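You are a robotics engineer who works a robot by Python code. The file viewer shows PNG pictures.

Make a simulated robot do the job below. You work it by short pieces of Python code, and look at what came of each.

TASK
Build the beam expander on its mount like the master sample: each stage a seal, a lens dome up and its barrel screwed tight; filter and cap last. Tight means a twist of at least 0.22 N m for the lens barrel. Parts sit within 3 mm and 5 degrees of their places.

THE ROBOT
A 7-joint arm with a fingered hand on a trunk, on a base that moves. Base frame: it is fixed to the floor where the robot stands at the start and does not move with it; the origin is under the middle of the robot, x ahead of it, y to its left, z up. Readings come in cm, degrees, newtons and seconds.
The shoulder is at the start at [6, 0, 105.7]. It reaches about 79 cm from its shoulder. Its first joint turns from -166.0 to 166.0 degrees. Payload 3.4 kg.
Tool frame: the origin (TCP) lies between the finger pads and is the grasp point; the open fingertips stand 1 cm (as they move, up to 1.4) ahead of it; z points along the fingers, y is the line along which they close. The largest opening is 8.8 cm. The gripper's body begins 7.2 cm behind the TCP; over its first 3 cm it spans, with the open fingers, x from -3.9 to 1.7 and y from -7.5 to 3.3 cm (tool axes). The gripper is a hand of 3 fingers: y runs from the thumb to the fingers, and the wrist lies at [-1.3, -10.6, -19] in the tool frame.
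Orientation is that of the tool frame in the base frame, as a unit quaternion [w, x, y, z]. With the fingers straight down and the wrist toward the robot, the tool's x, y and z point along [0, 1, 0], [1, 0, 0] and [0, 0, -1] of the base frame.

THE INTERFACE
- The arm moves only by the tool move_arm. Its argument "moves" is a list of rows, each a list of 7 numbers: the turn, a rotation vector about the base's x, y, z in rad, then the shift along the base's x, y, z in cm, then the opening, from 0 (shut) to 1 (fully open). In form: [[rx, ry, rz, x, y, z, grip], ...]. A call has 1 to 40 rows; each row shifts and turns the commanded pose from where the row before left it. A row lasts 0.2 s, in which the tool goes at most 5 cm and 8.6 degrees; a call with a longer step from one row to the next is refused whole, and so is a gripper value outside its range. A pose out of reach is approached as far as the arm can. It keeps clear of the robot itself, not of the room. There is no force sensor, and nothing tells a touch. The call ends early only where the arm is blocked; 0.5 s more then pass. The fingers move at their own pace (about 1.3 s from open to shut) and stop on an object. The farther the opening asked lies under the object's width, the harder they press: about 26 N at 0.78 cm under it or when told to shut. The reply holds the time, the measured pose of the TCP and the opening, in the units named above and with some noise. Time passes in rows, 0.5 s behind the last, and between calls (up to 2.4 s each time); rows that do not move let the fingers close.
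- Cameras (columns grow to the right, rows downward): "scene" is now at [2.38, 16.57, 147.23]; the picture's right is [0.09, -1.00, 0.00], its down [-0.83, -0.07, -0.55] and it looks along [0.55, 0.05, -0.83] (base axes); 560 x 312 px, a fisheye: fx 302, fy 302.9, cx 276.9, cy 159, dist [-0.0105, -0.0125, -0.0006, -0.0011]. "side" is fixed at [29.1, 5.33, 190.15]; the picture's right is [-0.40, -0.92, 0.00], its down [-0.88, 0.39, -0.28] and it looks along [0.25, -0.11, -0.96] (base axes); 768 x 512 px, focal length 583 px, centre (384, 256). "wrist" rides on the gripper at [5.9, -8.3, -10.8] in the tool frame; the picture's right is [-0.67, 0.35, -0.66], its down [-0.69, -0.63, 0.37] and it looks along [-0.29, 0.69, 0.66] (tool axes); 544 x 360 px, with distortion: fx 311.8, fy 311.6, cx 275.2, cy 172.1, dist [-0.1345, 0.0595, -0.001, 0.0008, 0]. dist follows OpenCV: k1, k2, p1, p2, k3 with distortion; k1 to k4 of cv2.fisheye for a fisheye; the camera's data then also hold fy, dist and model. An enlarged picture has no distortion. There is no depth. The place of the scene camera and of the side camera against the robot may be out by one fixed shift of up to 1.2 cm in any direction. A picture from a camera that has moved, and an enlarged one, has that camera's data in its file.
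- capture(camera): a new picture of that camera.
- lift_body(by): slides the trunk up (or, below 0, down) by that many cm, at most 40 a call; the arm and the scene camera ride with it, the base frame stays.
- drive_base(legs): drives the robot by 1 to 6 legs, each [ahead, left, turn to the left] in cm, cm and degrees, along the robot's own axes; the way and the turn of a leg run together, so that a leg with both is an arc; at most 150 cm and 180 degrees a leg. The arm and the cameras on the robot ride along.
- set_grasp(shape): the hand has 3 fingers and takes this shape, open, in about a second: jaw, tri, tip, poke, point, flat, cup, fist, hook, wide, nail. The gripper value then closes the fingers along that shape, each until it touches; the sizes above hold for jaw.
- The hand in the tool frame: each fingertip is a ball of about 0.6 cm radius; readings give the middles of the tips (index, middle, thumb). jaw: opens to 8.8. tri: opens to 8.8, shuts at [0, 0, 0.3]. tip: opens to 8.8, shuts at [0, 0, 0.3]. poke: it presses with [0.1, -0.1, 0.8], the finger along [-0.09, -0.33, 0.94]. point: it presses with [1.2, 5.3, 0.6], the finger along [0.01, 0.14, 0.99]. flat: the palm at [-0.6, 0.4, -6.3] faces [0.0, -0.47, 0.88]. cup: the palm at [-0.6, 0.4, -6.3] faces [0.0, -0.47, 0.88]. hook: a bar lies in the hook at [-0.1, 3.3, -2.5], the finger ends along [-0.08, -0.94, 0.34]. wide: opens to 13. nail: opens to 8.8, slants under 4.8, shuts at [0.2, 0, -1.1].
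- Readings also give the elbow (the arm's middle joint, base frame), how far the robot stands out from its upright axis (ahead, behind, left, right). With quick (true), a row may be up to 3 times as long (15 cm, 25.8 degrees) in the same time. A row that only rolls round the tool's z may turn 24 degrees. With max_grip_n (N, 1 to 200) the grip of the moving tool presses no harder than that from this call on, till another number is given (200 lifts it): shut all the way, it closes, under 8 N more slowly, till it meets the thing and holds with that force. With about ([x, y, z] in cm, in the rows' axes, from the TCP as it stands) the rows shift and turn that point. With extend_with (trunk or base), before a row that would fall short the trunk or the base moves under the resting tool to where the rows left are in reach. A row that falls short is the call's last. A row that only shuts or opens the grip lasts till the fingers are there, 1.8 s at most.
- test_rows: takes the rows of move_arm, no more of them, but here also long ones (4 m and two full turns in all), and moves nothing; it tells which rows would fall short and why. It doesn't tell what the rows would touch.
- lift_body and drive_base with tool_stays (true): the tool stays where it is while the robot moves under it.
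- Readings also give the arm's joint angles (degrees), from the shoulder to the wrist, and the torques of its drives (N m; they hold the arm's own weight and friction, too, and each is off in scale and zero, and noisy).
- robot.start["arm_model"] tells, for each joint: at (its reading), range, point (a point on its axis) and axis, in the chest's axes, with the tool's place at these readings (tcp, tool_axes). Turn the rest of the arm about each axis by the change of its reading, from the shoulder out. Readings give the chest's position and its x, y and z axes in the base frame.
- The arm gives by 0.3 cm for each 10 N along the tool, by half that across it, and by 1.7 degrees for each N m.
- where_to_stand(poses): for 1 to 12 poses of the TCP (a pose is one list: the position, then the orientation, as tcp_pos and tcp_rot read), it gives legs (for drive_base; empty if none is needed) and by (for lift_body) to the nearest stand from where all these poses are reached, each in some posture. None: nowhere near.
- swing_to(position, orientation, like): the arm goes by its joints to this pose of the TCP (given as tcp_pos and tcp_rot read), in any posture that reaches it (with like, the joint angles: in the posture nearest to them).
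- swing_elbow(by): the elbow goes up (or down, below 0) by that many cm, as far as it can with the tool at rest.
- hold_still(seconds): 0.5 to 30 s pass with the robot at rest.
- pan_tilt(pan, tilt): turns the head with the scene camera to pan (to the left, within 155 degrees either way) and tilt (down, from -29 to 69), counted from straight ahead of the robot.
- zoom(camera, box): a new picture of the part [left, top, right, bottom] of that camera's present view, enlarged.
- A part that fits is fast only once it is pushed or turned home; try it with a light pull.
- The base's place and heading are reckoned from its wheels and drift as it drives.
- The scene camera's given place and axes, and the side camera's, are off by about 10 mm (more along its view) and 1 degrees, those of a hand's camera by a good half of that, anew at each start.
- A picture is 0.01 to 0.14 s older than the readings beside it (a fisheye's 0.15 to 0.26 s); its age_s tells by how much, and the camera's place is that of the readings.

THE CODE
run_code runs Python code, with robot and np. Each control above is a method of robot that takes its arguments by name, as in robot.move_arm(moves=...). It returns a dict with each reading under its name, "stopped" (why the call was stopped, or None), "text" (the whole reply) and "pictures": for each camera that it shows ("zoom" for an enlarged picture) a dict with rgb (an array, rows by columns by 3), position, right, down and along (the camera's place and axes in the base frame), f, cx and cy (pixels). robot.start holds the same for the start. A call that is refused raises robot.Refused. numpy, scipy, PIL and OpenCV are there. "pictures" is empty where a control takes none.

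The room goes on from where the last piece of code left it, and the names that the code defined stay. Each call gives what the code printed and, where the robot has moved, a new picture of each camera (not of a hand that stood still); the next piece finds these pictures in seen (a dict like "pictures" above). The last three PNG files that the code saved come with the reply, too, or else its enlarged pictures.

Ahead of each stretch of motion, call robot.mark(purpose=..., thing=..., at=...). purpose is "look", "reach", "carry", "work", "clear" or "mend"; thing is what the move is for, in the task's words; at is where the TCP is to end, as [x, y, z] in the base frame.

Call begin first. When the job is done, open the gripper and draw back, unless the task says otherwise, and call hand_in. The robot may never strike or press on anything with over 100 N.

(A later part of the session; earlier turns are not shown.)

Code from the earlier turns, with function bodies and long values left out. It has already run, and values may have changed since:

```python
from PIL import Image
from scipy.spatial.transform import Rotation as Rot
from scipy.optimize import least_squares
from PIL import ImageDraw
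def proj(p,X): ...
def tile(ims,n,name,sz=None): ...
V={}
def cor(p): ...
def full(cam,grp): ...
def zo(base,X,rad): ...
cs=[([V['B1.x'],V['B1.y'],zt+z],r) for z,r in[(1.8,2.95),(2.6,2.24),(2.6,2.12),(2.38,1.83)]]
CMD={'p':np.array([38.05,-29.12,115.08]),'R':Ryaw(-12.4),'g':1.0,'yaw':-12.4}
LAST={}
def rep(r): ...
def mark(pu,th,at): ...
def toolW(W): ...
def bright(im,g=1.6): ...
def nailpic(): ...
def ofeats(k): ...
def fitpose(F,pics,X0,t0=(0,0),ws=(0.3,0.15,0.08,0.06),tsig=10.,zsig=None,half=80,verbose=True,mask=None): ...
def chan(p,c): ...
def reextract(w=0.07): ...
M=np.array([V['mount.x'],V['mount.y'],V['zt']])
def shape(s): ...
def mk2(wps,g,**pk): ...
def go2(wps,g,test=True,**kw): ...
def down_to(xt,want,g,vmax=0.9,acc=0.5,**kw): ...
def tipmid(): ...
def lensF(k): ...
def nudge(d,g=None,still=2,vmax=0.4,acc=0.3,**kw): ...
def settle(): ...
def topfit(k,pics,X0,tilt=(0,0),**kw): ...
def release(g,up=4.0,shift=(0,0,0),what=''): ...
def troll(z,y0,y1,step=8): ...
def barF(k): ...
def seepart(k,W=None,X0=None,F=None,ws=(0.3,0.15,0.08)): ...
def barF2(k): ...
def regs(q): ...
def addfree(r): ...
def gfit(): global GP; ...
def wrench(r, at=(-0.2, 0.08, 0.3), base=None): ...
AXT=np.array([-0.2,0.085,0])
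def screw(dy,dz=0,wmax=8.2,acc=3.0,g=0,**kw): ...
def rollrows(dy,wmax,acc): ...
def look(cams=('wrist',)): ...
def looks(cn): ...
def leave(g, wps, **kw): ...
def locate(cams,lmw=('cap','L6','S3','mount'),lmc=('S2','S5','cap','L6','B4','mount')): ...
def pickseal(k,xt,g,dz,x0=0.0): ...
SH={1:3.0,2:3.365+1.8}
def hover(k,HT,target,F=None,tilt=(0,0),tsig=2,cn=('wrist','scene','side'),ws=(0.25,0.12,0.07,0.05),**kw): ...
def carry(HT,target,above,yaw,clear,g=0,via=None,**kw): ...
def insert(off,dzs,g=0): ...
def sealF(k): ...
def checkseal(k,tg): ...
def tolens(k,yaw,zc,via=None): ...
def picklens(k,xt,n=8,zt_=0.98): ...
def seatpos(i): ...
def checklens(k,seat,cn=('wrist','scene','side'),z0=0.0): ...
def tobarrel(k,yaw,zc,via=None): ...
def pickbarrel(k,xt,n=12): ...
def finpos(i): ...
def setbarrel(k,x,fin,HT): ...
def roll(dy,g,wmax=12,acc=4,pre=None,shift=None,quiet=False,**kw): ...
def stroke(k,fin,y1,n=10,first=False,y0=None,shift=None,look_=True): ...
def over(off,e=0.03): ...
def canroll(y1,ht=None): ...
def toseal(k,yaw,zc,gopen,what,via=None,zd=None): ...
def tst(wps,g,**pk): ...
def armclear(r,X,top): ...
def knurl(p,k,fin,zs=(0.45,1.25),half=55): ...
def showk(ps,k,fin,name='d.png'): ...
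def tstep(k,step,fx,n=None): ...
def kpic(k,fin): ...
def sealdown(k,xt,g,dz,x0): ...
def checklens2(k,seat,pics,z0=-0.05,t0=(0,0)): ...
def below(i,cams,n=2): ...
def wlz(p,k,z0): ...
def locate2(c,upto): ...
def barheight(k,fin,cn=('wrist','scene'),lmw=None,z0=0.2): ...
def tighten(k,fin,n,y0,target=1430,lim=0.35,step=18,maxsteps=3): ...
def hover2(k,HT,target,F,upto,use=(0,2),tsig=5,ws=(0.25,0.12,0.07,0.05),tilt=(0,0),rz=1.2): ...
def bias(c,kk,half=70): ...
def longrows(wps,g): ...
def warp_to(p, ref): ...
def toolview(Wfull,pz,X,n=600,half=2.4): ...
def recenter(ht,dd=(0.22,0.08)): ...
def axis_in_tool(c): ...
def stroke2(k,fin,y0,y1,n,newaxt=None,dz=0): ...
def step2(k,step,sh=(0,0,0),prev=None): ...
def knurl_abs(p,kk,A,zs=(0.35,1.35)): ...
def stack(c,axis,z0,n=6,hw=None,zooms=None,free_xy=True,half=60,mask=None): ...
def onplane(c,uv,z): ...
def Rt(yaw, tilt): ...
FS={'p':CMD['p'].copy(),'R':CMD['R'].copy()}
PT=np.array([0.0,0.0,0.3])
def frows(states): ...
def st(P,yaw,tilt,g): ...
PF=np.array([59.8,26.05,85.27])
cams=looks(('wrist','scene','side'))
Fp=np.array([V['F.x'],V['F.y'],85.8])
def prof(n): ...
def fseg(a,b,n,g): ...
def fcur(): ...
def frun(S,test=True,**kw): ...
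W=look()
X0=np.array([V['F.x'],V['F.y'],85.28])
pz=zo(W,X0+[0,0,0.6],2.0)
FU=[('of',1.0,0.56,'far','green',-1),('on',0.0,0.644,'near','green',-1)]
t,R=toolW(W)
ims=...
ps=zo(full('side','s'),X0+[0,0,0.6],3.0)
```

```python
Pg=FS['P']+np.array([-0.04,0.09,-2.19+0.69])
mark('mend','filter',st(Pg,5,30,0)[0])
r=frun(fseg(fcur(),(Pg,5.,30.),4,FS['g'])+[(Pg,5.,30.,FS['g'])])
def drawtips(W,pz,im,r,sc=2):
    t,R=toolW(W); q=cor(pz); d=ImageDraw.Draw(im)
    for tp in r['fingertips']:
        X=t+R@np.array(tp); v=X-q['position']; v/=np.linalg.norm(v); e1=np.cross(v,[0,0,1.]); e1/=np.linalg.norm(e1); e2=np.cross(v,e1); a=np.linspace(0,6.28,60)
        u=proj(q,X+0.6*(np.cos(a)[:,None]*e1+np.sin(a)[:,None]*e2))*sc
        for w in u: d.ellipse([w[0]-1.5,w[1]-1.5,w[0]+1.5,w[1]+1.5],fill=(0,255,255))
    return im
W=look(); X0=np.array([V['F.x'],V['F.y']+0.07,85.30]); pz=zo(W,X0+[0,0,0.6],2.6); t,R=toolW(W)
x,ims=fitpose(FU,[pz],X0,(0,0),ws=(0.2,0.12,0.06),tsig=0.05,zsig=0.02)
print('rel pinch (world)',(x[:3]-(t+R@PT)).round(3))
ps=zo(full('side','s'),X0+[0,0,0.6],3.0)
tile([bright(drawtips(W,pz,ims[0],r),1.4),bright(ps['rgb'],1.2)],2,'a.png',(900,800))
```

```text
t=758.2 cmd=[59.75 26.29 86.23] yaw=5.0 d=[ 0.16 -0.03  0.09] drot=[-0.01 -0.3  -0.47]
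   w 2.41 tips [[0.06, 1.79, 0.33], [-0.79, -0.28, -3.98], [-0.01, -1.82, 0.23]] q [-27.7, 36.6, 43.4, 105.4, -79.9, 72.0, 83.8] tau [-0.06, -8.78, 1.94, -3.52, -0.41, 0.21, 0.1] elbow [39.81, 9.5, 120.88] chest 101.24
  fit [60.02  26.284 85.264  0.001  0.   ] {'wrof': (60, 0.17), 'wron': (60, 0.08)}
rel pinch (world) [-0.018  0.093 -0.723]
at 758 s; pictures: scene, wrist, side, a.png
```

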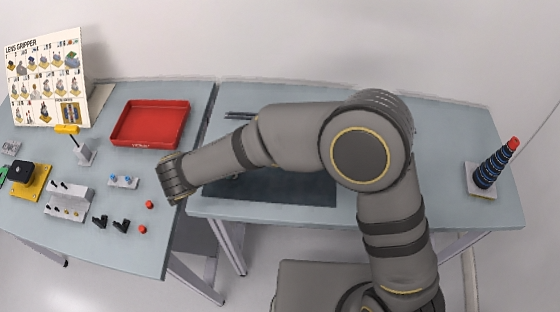

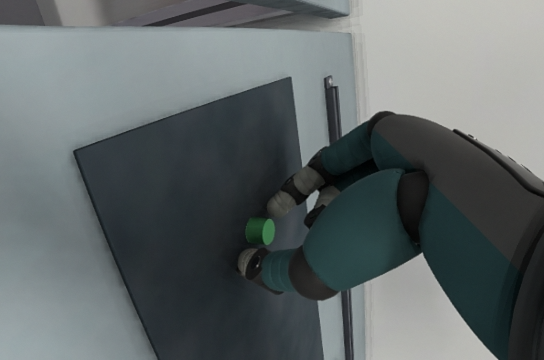

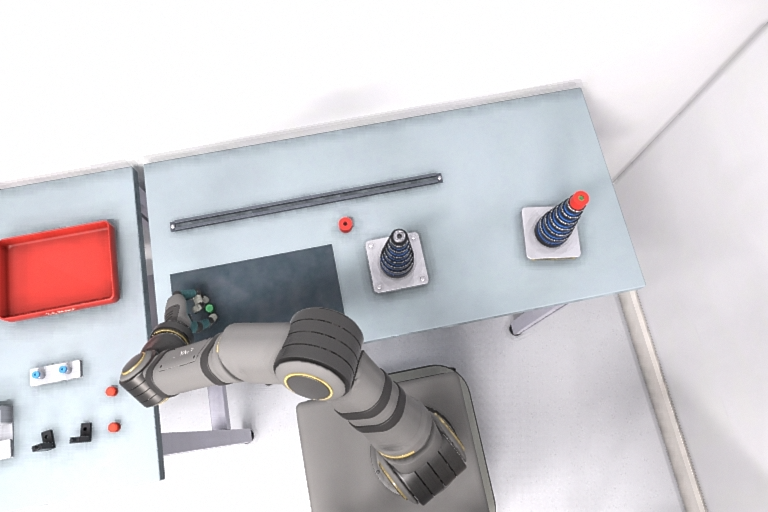

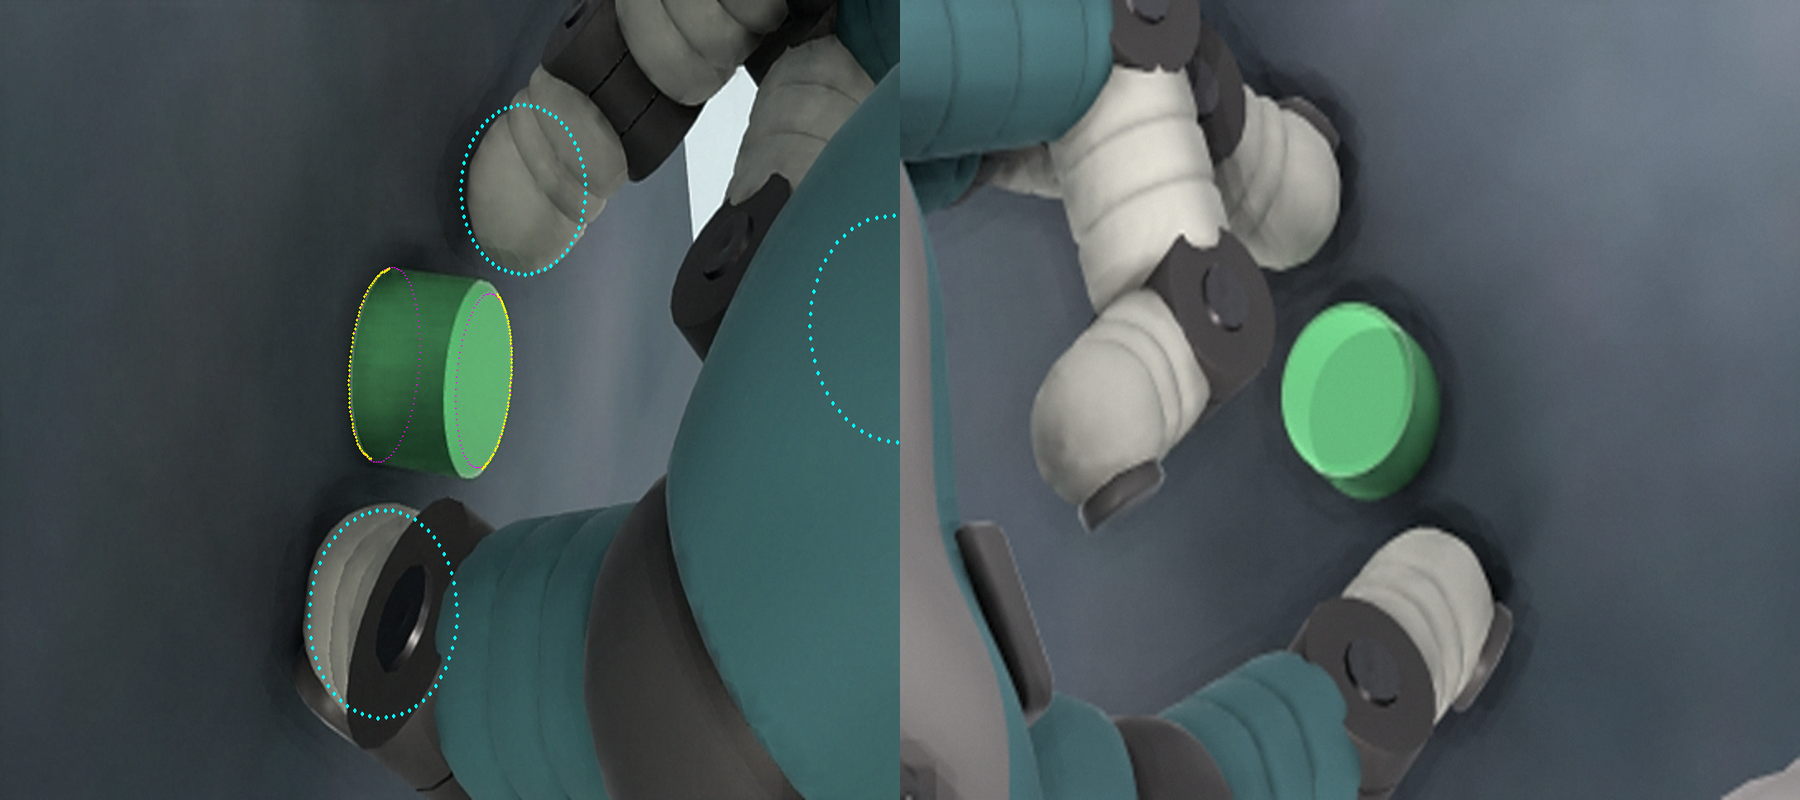

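```python
Pg=FS['P']+np.array([0,0.045,-0.03]); PG1=Pg.copy()
mark('mend','filter',st(Pg+[0,0,0.4],5,-56,0)[0])
r=frun([(Pg,5.,30.,FS['g']),(Pg,5.,30.,0.)],test=False,max_grip_n=4)
w=r['gripper_width']
W=look(); pz=zo(W,X0+[0,0,0.6],2.6); t,R=toolW(W)
x,ims=fitpose(FU,[pz],X0,(0,0),ws=(0.2,0.12,0.06),tsig=3,zsig=0.02)
print('rel pinch (world)',(x[:3]-(t+R@PT)).round(3))
ps=zo(full('side','s'),X0+[0,0,0.6],3.0)
tile([bright(drawtips(W,pz,ims[0],r),1.4),bright(ps['rgb'],1.2)],2,'a.png',(900,800))
```

```text
t=759.4 cmd=[59.75 26.33 86.2 ] yaw=5.0 d=[0.25 0.2  0.02] drot=[-0.   -0.34 -0.63]
   w 0.82 tips [[0.01, 0.98, 0.37], [-0.79, -0.28, -3.98], [-0.02, -1.2, 0.24]] q [-27.9, 36.8, 43.4, 105.2, -79.9, 72.2, 83.8] tau [0.15, -8.74, 1.69, -3.42, -0.44, 0.16, 0.08] elbow [39.77, 9.47, 120.51] chest 101.24
  fit [59.989 26.026 85.327 -2.061 -1.519] {'wrof': (33, 0.24), 'wron': (47, 0.14)}
rel pinch (world) [ 0.06  -0.245 -0.794]
at 759 s; pictures: scene, wrist, side, a.png
```

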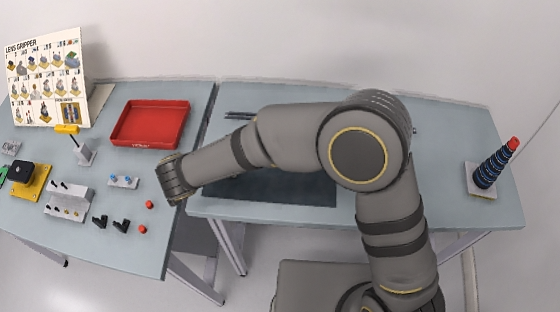

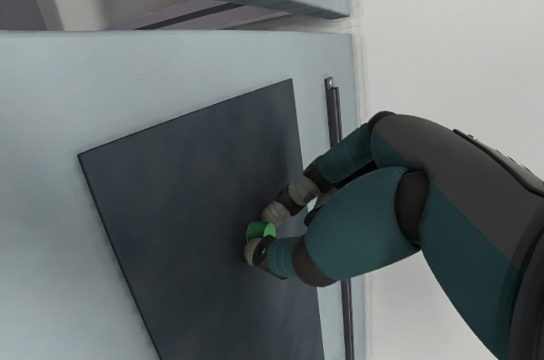

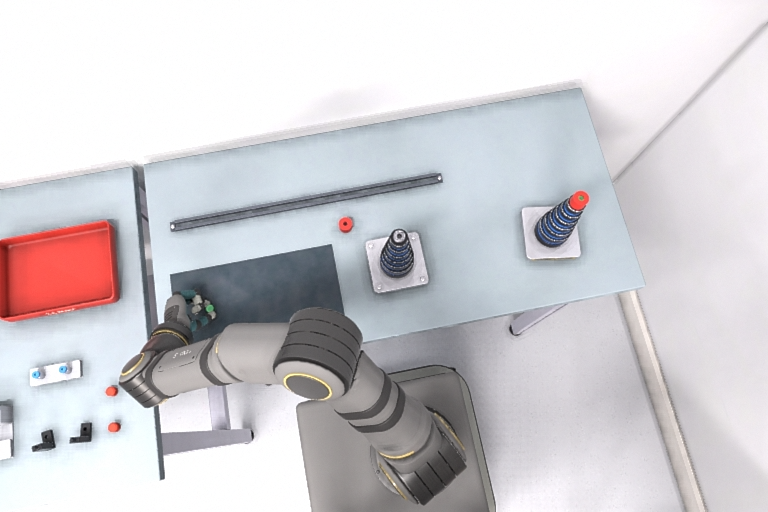

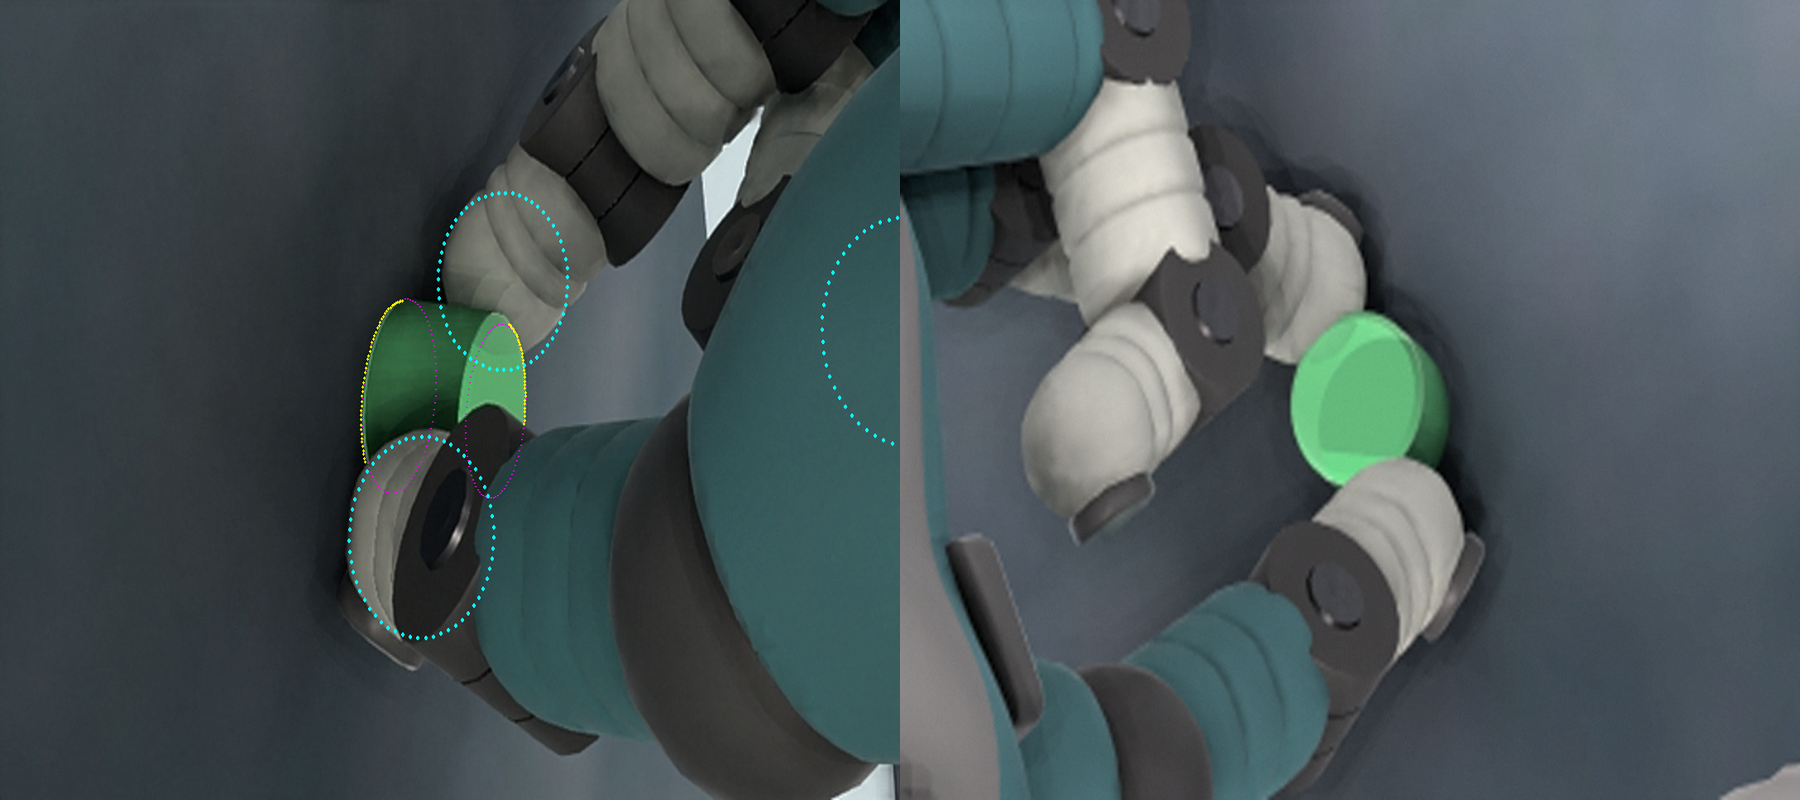

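```python
def flipseg(P0,P1,t0,t1,g,n=15,lift=0.75,yaw=5.):
    out=[]; S=prof(n)
    for i,s in enumerate(S):
        u=(i+1)/n; h=lift*min(1,u/0.14)*min(1,(1-u)/0.25)
        s2=max(0,(s-S[0])/(1-S[0]))
        out.append((P0*(1-s)+P1*s+[0,0,h],yaw,t0+(t1-t0)*s2,g))
    return out
P1=FS['P']+[0,0,0.35]
S=flipseg(FS['P'].copy(),P1,30.,-56.,0.,n=16,lift=0.6)
print([(round(s[0][2],2),round(s[2],1)) for s in S])
r=frun(S)
W=look(); t,R=toolW(W); Xp=t+R@PT; pz=zo(W,Xp,2.6); print(Xp)
cs=looks(('scene','side')); ps=[zo(c,Xp,3.0) for c in cs]
tile([bright(drawtips(W,pz,Image.fromarray(pz['rgb']),r,1),1.3)]+[bright(p['rgb'],1.2) for p in ps],3,'a.png',(660,560))
```

```text
[(np.float64(86.21), 30.0), (np.float64(86.49), np.float64(27.9)), (np.float64(86.57), np.float64(24.7)), (np.float64(86.59), np.float64(20.0)), (np.float64(86.61), np.float64(13.8)), (np.float64(86.64), np.float64(6.1)), (np.float64(86.68), np.float64(-2.8)), (np.float64(86.71), np.float64(-12.3)), (np.float64(86.75), np.float64(-21.7)), (np.float64(86.79), np.float64(-30.6)), (np.float64(86.82), np.float64(-38.3)), (np.float64(86.84), np.float64(-44.6)), (np.float64(86.71), np.float64(-49.2)), (np.float64(86.58), np.float64(-52.4)), (np.float64(86.43), np.float64(-54.5)), (np.float64(86.29), np.float64(-56.0))]
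Traceback (most recent call last):
  File "code191", line 11, in <module>
    r=frun(S)
  File "code187", line 12, in frun
    assert np.degrees(np.linalg.norm(A[:,:3],axis=1)).max()<8.55 and np.linalg.norm(A[:,3:6],axis=1).max()<5, (np.degrees(np.linalg.norm(A[:,:3],axis=1)).max())
           ^^^^^^^^^^^^^^^^^^^^^^^^^^^^^^^^^^^^^^^^^^^^^^^^^^^^^^^^^^^^^^^^^^^^^^^^^^^^^^^^^^^^^^^^^^^^^^^^^
AssertionError: 9.462600367637458
at 759 s; pictures: none, as the robot has not moved
```

```python
def flipseg(P0,P1,t0,t1,g,lift=0.6,yaw=5.):
    d=rollrows(t1-t0,8.2,2.8); T=np.r_[t0,t0+np.cumsum(d)]; n=len(T); out=[]
    for i,tt in enumerate(T):
        s=(tt-t0)/(t1-t0); u=(i+1)/n; h=lift*min(1,u/0.14)*min(1,(1-u)/0.25)
        out.append((P0*(1-s)+P1*s+[0,0,h],yaw,tt,g))
    return out
S=flipseg(FS['P'].copy(),P1,30.,-56.,0.)
print([(round(float(s[0][2]),2),round(float(s[2]),1)) for s in S])
r=frun(S)
def viewpinch(r,rad_=2.6):
    W=look(); t,R=toolW(W); Xp=t+R@PT; pz=zo(W,Xp,rad_); print('pinch',Xp.round(2))
    cs=looks(('scene','side')); ps=[zo(c,Xp,3.0) for c in cs]
    tile([bright(drawtips(W,pz,Image.fromarray(pz['rgb']),r,1),1.3)]+[bright(p['rgb'],1.2) for p in ps],3,'a.png',(660,560)); return W,pz,ps
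W,pz,ps=viewpinch(r)
```

```text
[(86.23, 30.0), (86.52, 28.7), (86.56, 24.9), (86.59, 18.4), (86.62, 10.6), (86.65, 2.7), (86.68, -5.1), (86.71, -13.0), (86.75, -20.9), (86.78, -28.7), (86.81, -36.6), (86.72, -44.4), (86.59, -50.9), (86.44, -54.7), (86.29, -56.0)]
t=763.1 cmd=[59.78 25.94 86.46] yaw=5.0 d=[0.2  0.07 0.01] drot=[ 0.06  0.29 -0.35]
   w 0.7 tips [[0.01, 0.98, 0.37], [-0.69, -0.3, -4.43], [-0.03, -1.1, 0.29]] q [48.4, 76.4, 75.8, 135.1, -155.1, 19.8, 141.2] tau [-0.25, -6.87, 5.48, -0.46, -0.12, -0.21, 0.06] elbow [38.84, -18.28, 106.45] chest 101.23
pinch [59.89 26.19 86.36]
at 763 s; pictures: scene, wrist, side, a.png
```

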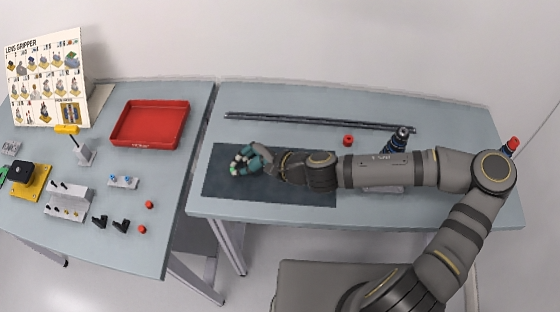

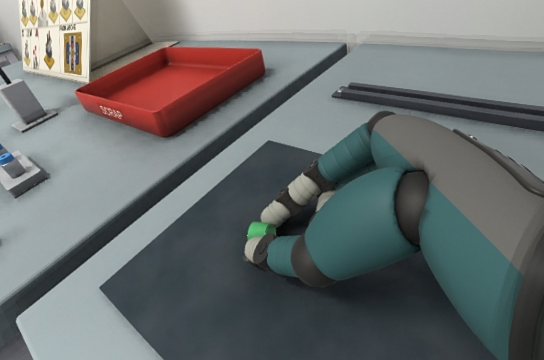

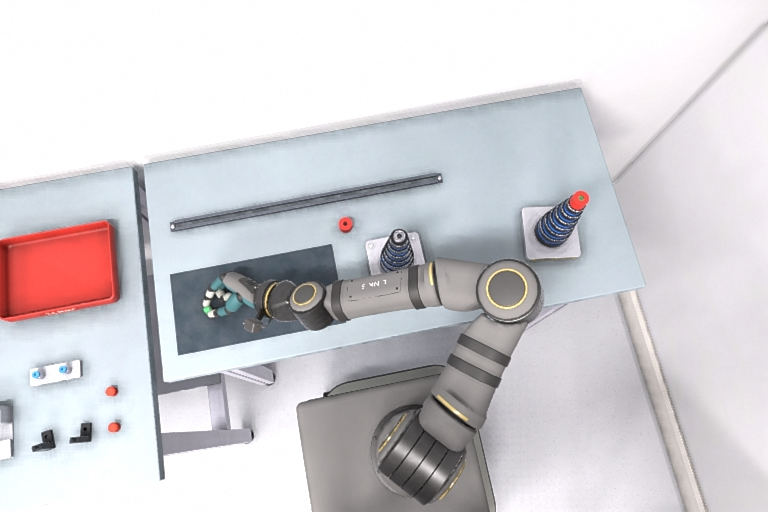

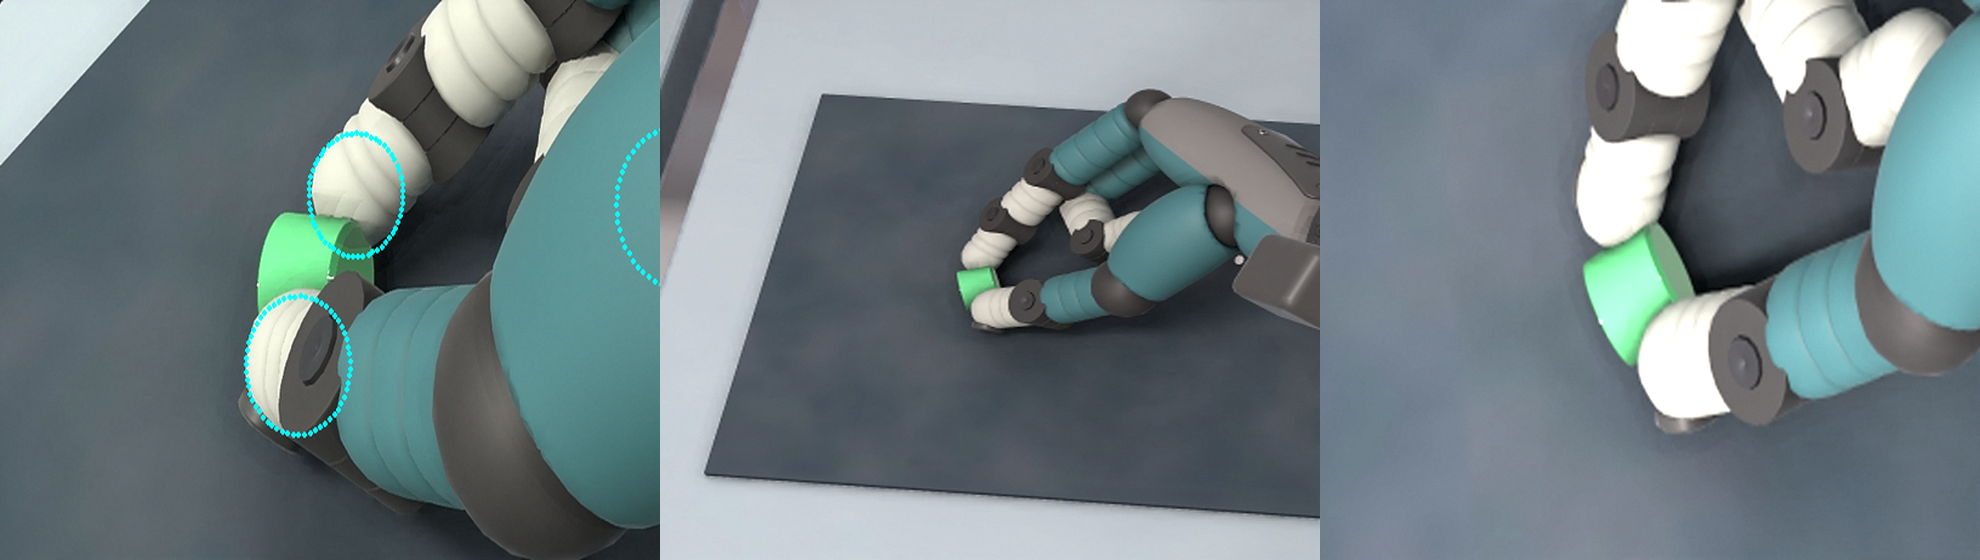

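```python
print(armclear(r,M,101.9))
P2=FS['P']+[0,0,-0.31]
mark('mend','filter',st(P2,5,-56,0)[0])
r=frun([(FS['P']+[0,0,-0.2],5.,-56.,0.),(P2,5.,-56.,0.),(P2,5.,-56.,0.),(P2,5.,-56.,2.0/8.8)],test=False)
W,pz,ps=viewpinch(r)
```

```text
Traceback (most recent call last):
  File "code193", line 1, in <module>
    print(armclear(r,M,101.9))
          ~~~~~~~~^^^^^^^^^^^
  File "code104", line 5, in armclear
    t,R,pts,axs=fk(np.array(r['joint angles']),True); P=np.vstack([pts,t])
                ~~^^^^^^^^^^^^^^^^^^^^^^^^^^^^^^^^^^
  File "code8", line 8, in fk
    pts.append(R@PT[i]+t); axs.append(R@AX[i])
               ~^~~~~~
ValueError: matmul: Input operand 1 does not have enough dimensions (has 0, gufunc core with signature (n?,k),(k,m?)->(n?,m?) requires 1)
at 763 s; pictures: none, as the robot has not moved
```

```python
PP=np.array([0,0,0.3]); PT=np.array(robot.start['arm_model']['point'])
def st(P,yaw,tilt,g): R=Rt(yaw,tilt); return (np.array(P,float)-R@PP,R,g)
def viewpinch(r,rad_=2.6):
    W=look(); t,R=toolW(W); Xp=t+R@PP; pz=zo(W,Xp,rad_); print('pinch',Xp.round(2))
    cs=looks(('scene','side')); ps=[zo(c,Xp,3.0) for c in cs]
    tile([bright(drawtips(W,pz,Image.fromarray(pz['rgb']),r,1),1.3)]+[bright(p['rgb'],1.2) for p in ps],3,'a.png',(660,560)); return W,pz,ps
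Pa,cl=armclear(r,M,101.9); print(Pa,cl)
assert min(cl)>8
P2=FS['P']+[0,0,-0.31]
mark('mend','filter',st(P2,5,-56,0)[0])
r=frun([(FS['P']+[0,0,-0.2],5.,-56.,0.),(P2,5.,-56.,0.),(P2,5.,-56.,0.),(P2,5.,-56.,2.0/8.8)],test=False)
W,pz,ps=viewpinch(r)
```

```text
[[ 23.7   2.5  85.9]
 [ 23.7   2.5 101.3]
 [ 27.4  -4.2 103.1]
 [ 39.  -18.2 106.6]
 [ 45.1 -10.3 103.2]
 [ 51.1   8.7  96.1]
 [ 54.9  13.7  93. ]
 [ 60.2  25.9  86.5]] [32.6, 27.5, 19.3, 9.9, 8.3, 16.9, 21.5]
t=765.1 cmd=[59.78 25.94 86.15] yaw=5.0 d=[0.21 0.15 0.19] drot=[-0.05  0.31 -0.24]
   w 1.81 tips [[-0.03, 1.58, 0.43], [-0.72, -0.33, -4.14], [0.01, -1.72, 0.27]] q [48.9, 79.3, 76.2, 135.1, -151.7, 20.9, 135.5] tau [0.23, -6.42, 5.32, 0.03, -0.18, -0.28, 0.02] elbow [38.73, -18.66, 105.25] chest 101.1
pinch [59.98 26.33 86.01]
at 765 s; pictures: scene, wrist, side, a.png
```

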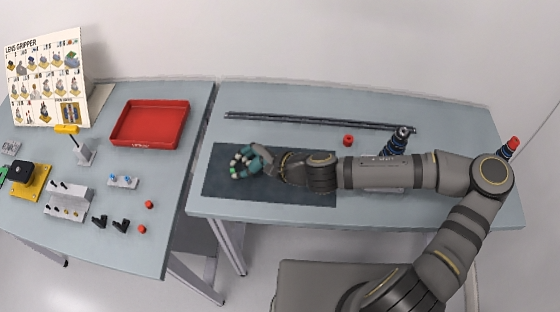

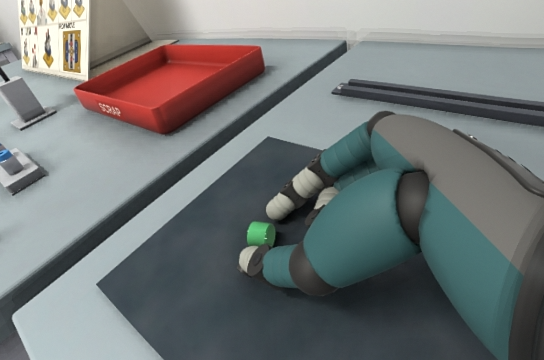

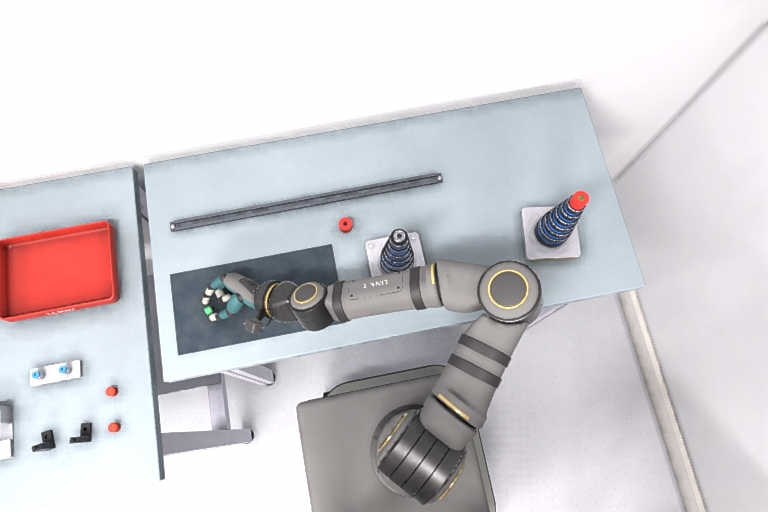

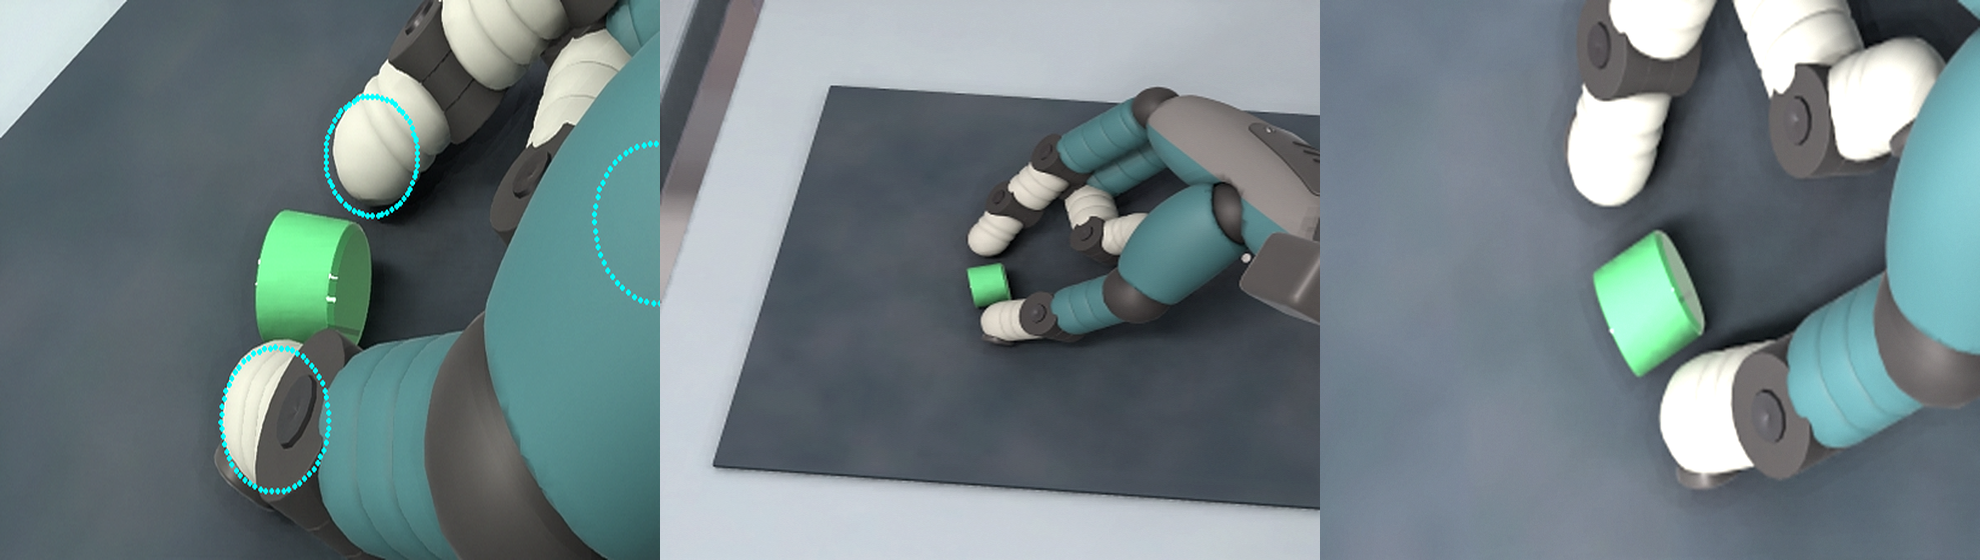

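```python
import cv2
from scipy.spatial import ConvexHull
def gedge(p):
    im=p['rgb'].astype(float); G=im[...,1]-0.5*(im[...,0]+im[...,2]); thr=0.45*np.percentile(G[G>25],50)
    m=(G>thr).astype('uint8'); n,lab,stt,_=cv2.connectedComponentsWithStats(m); k=1+np.argmax(stt[1:,4]); m=(lab==k).astype('uint8')
    c=max(cv2.findContours(m,cv2.RETR_EXTERNAL,cv2.CHAIN_APPROX_NONE)[0],key=len)[:,0,:].astype(float)
    cen=c.mean(0); nrm=c-cen; nrm/=np.linalg.norm(nrm,axis=1)[:,None]; o=(c+nrm*max(5,0.1*np.sqrt(m.sum()))).round().astype(int)
    o[:,0]=o[:,0].clip(0,im.shape[1]-1); o[:,1]=o[:,1].clip(0,im.shape[0]-1)
    col=im[o[:,1],o[:,0]]; ok=(col[:,0]<col[:,2]+2)&(col.mean(1)<140)
    return (c+0.5+0.5*nrm)[ok][::3]
def fmesh(X,a):  # X centre, a unit axis toward the chamfer end
    e1=np.cross(a,[0.3,0.5,0.81]); e1/=np.linalg.norm(e1); e2=np.cross(a,e1); th=np.linspace(0,2*np.pi,48,endpoint=False); c=np.cos(th)[:,None]*e1+np.sin(th)[:,None]*e2
    return np.vstack([X-0.5*a+0.644*c,X+0.416*a+0.644*c,X+0.5*a+0.56*c])
def silres(q,E,X,a):
    H=ConvexHull(proj(q,fmesh(X,a))); return (E@H.equations[:,:2].T+H.equations[:,2]).max(1)
def silfit(p,X0,az,el,free,sig=None):
    q=cor(p); E=gedge(p); x0=np.r_[X0,az,el].astype(float); free=list(free)
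    def ax(x): return np.array([np.cos(np.radians(x[4]))*np.cos(np.radians(x[3])),np.cos(np.radians(x[4]))*np.sin(np.radians(x[3])),np.sin(np.radians(x[4]))])
    def f(v):
        x=x0.copy(); x[free]=v; return silres(q,E,x[:3],ax(x))
    s=least_squares(f,x0[free],loss='soft_l1',f_scale=0.7,x_scale=np.array([.01,.01,.01,1,1])[free],diff_step=1e-6); x=x0.copy(); x[free]=s.x
    print('  ',p['cam'],x.round(3),'res',np.median(np.abs(s.fun)).round(2),len(E))
    im=Image.fromarray(p['rgb']); d=ImageDraw.Draw(im)
    for u in proj(q,fmesh(x[:3],ax(x))): d.point([u[0],u[1]],fill=(255,0,255))
    for u in E: d.point([u[0],u[1]],fill=(255,255,0))
    return x,im
t,R=toolW(W); Xp=t+R@PP; ims=[]
for p in [pz]+ps:
    x,im=silfit(p,[59.98,26.4,85.92],-85,0,[0,1,3]); ims.append(im)
x,im=silfit(pz,[59.98,26.4,85.92],-85,0,[0,1,2,3]); print(x[:3]-Xp)
tile(ims,3,'a.png',(660,560))
```

```text
wrist [ 59.819  26.509  85.92  -81.065   0.   ] res 0.67 81
   scene [ 59.781  26.485  85.92  -81.788   0.   ] res 0.41 35
   side [ 59.774  26.514  85.92  -78.797   0.   ] res 1.99 110
   wrist [ 60.113  26.768  85.518 -85.428   0.   ] res 0.55 81
[ 0.13282204  0.43376975 -0.49434924]
at 765 s; pictures: a.png
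```

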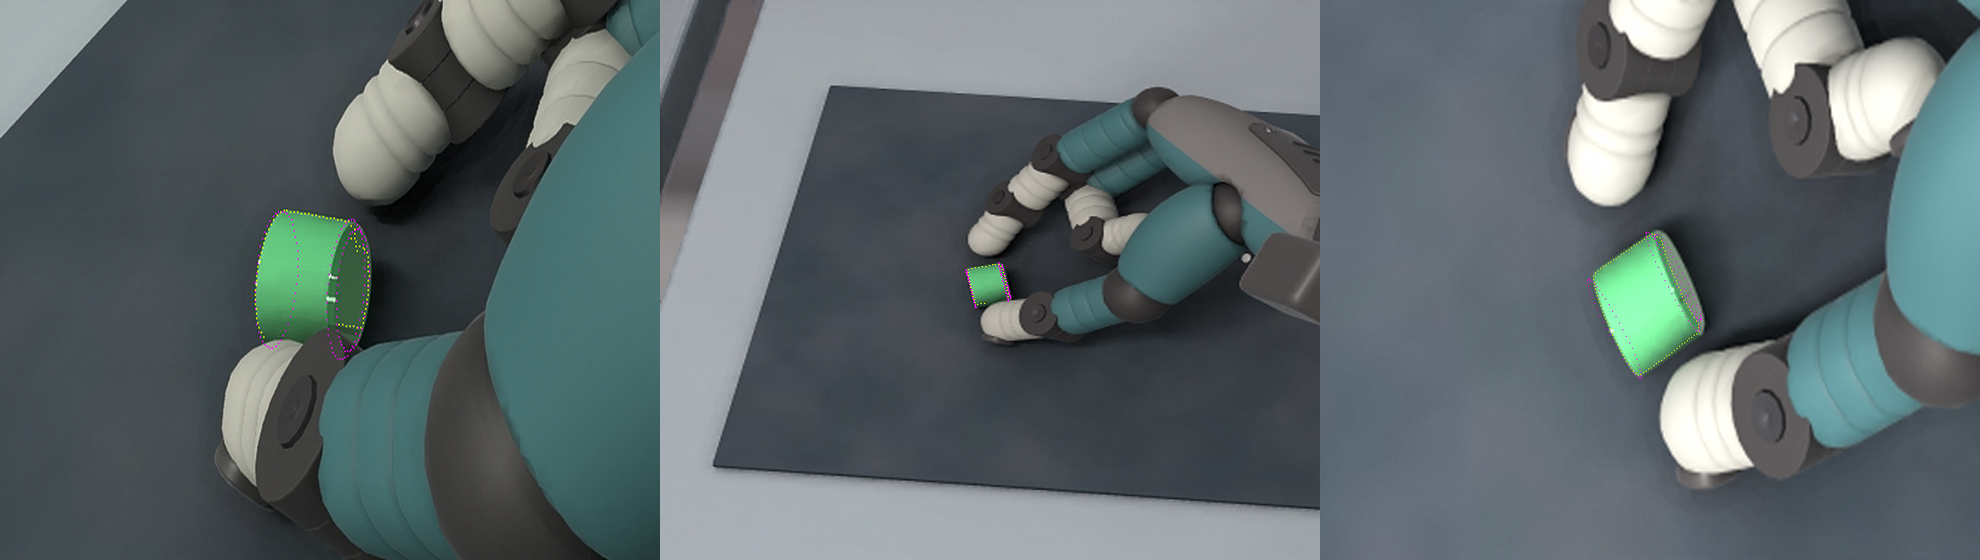

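```python
Pg=np.array([59.58,26.60,85.97]); P0=FS['P'].copy()
mark('mend','filter',st(Pg,9,31,0)[0])
S=flipseg(P0,Pg,-56.,31.,2.4/8.8,lift=1.1)
S=[(s[0],5+4*(s[2]+56)/87,s[2],s[3]) for s in S]; S+=[S[-1]]
r=frun(S)
W,pz,ps=viewpinch(r); t,R=toolW(W); Xp=t+R@PP; ims=[]
for p in [pz,ps[1]]:
    x,im=silfit(p,[59.8,26.5,85.92],-81,0,[0,1,3]); ims.append(im); print(x[:3]-Xp)
x,im=silfit(pz,[59.8,26.5,85.92],-81,0,[0,1,2,3]); print(x[:3]-Xp)
tile([bright(drawtips(W,pz,ims[0],r,1),1.5),bright(ims[1],1.2)],2,'a.png')
```

```text
t=768.5 cmd=[59.56 26.75 86.23] yaw=9.0 d=[0.09 0.24 0.07] drot=[-0.1  -0.84 -0.78]
   w 2.05 tips [[-0.02, 1.68, 0.37], [-0.74, -0.32, -3.97], [-0.01, -1.83, 0.28]] q [-20.0, 42.2, 54.8, 106.7, -88.4, 77.9, 83.3] tau [-0.19, -8.43, 2.74, -3.42, -0.44, 0.35, 0.06] elbow [41.97, 7.52, 119.53] chest 101.27
pinch [59.86 26.66 86.09]
   wrist [ 59.969  26.465  85.92  -64.168   0.   ] res 2.62 98
[ 0.10874579 -0.19633652 -0.17302798]
   side [ 59.774  26.498  85.92  -81.199   0.   ] res 1.59 112
[-0.08641153 -0.1635207  -0.17302798]
   wrist [ 60.474  25.995  85.583 -66.105   0.   ] res 2.92 98
[ 0.61342435 -0.66624715 -0.51000518]
at 768 s; pictures: scene, wrist, side, a.png
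```

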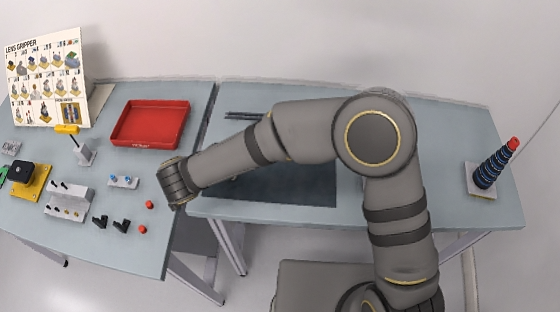

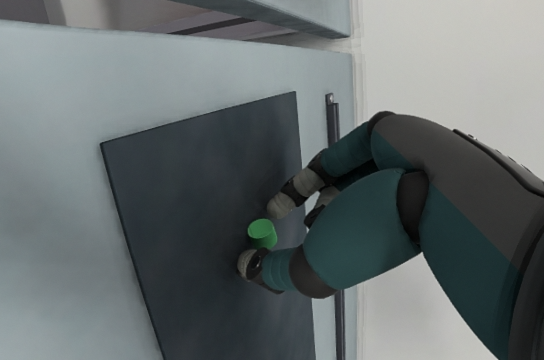

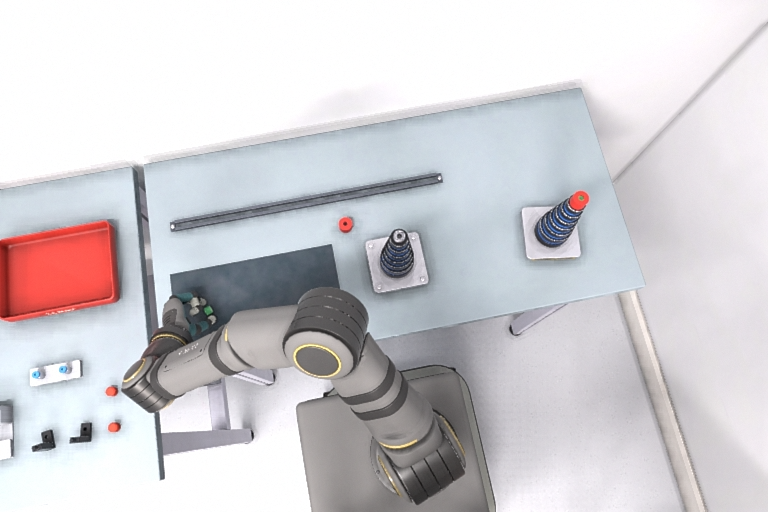

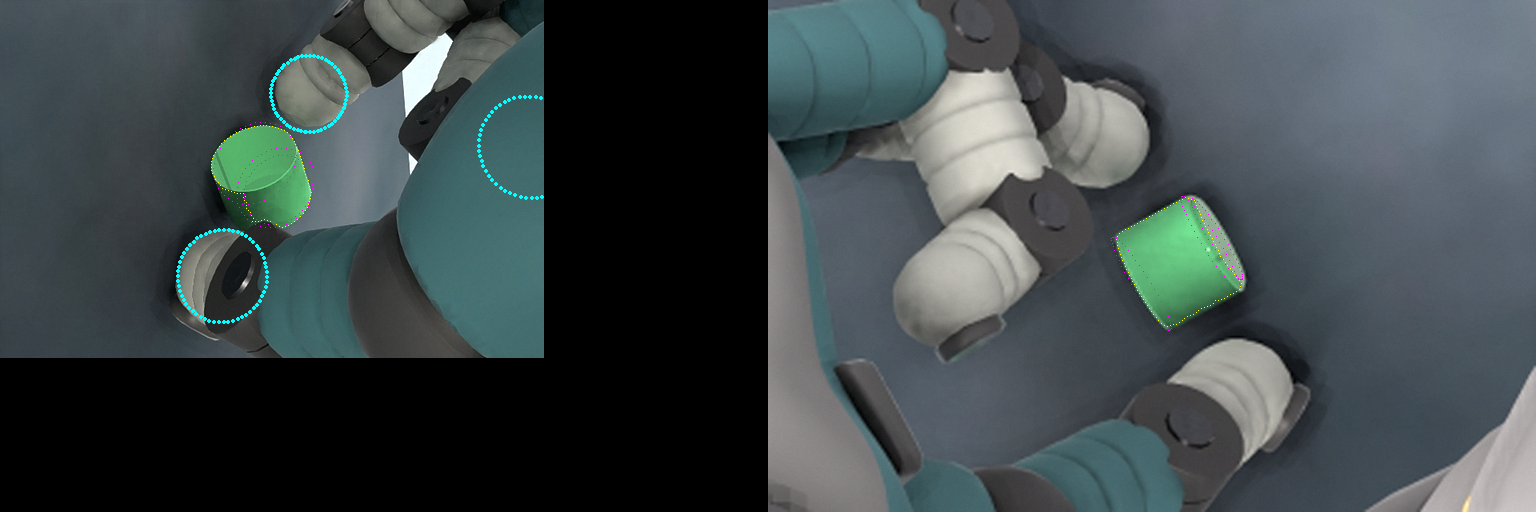

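```python
def gedge(p,fr=0.3):
    im=p['rgb'].astype(float); G=(im[...,1]-0.5*(im[...,0]+im[...,2])); G2=im[...,1]-im[...,2]; hi=np.percentile(G2[G2>25],50)
    m=(G2>max(9,fr*hi*0.6))&(im[...,1]-im[...,0]>15); m=cv2.morphologyEx(m.astype('uint8'),cv2.MORPH_OPEN,np.ones((3,3),'uint8')); n,lab,stt,_=cv2.connectedComponentsWithStats(m); k=1+np.argmax(stt[1:,4]); m=(lab==k).astype('uint8')
    c=max(cv2.findContours(m,cv2.RETR_EXTERNAL,cv2.CHAIN_APPROX_NONE)[0],key=len)[:,0,:].astype(float)
    cen=c.mean(0); nrm=c-cen; nrm/=np.linalg.norm(nrm,axis=1)[:,None]; o=(c+nrm*max(5,0.08*np.sqrt(m.sum()))).round().astype(int)
    o[:,0]=o[:,0].clip(0,im.shape[1]-1); o[:,1]=o[:,1].clip(0,im.shape[0]-1)
    col=im[o[:,1],o[:,0]]; ok=(col[:,0]<col[:,2]+1)&(col.mean(1)<140)
    return (c+0.5)[ok][::3]
pz2=zo(W,np.array([59.8,26.5,85.92]),1.5)
for fr in ([0,1],[0,1,2],[0,1,2,3]):
    x,im=silfit(pz2,[59.8,26.5,85.92],-81,0,fr); print((x[:3]-Xp).round(3),(R.T@(x[:3]-t)).round(3))
    if len(fr)==3: im1=im
tile([bright(im1,1.5).resize((1088,720))],1,'a.png')
```

```text
wrist [ 59.84   26.497  85.92  -81.      0.   ] res 0.65 165
[-0.021 -0.164 -0.173] [-0.047 -0.047  0.53 ]
   wrist [ 59.852  26.486  85.912 -81.      0.   ] res 0.69 165
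[-0.009 -0.175 -0.181] [-0.054 -0.036  0.544]
   wrist [ 59.846  26.491  85.914 -82.35    0.   ] res 0.64 165
[-0.014 -0.17  -0.179] [-0.05  -0.041  0.539]
at 768 s; pictures: a.png
```

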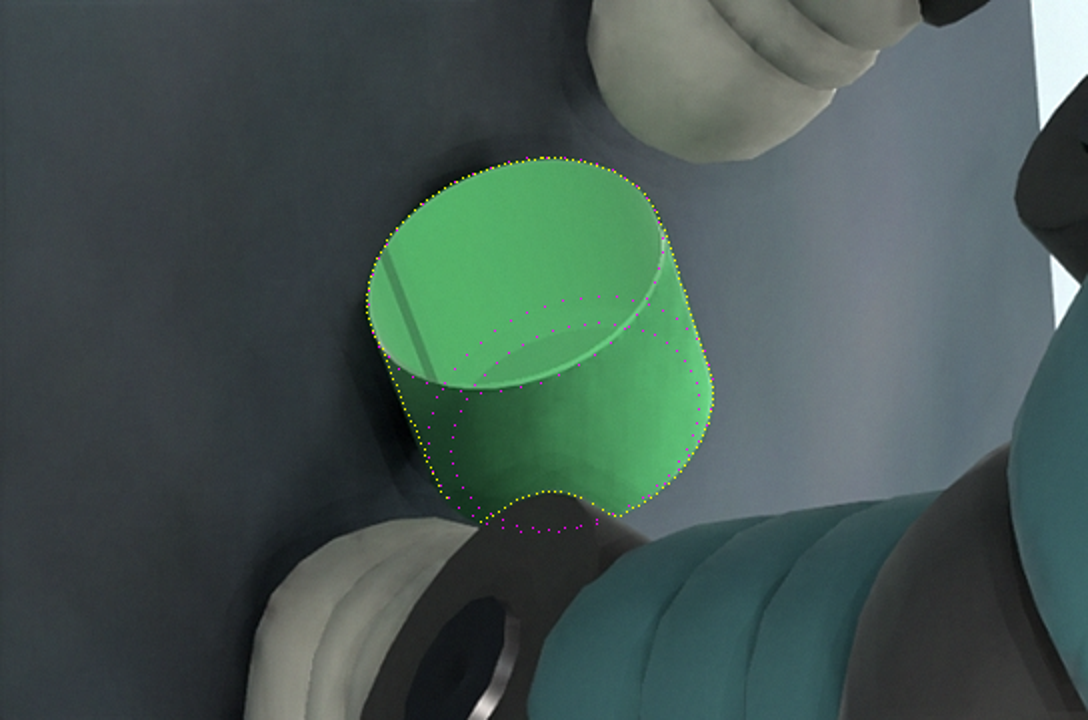

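```python
Pg=FS['P']+[0,0,-0.15]
P1=Pg+[0.03,-0.05,0.42]
mark('mend','filter',st(P1,7,-56,0)[0])
r=frun([(Pg,9.,31.,FS['g']),(Pg,9.,31.,FS['g']),(Pg,9.,31.,0.)],test=False,max_grip_n=4)
assert r['gripper_width']>0.55 and r['fingertips'][0][1]-r['fingertips'][2][1]>2.0
S=flipseg(Pg.copy(),P1,31.,-56.,0.,lift=0.6); S=[(s[0],9-6*(31-s[2])/87,s[2],s[3]) for s in S]
r=frun(S)
print(armclear(r,M,101.9)[1])
W,pz,ps=viewpinch(r)
```

```text
t=769.8 cmd=[59.56 26.75 86.08] yaw=9.0 d=[0.27 0.2  0.1 ] drot=[-0.1  -0.8  -0.62]
   w 1.02 tips [[-0.04, 1.01, 0.44], [-0.74, -0.32, -3.97], [-0.07, -1.06, 0.14]] q [-20.1, 42.4, 54.6, 106.8, -88.6, 77.8, 83.6] tau [0.17, -7.19, 2.69, -2.08, 0.15, -0.07, 0.09] elbow [41.97, 7.76, 119.2] chest 101.27
t=773.2 cmd=[59.62 26.3  86.41] yaw=3.0 d=[0.25 0.07 0.05] drot=[-0.16  0.48 -0.45]
   w 0.62 tips [[0.08, 1.09, 0.47], [-0.62, -0.29, -4.55], [-0.06, -1.2, 0.32]] q [48.8, 80.6, 77.8, 136.6, -150.6, 25.4, 135.5] tau [0.41, -6.0, 5.11, -0.12, -0.27, -0.36, -0.03] elbow [39.25, -18.37, 104.66] chest 100.97
[32.7, 27.5, 19.1, 10.1, 8.9, 17.9, 22.2]
pinch [59.87 26.52 86.31]
at 773 s; pictures: scene, wrist, side, a.png
```

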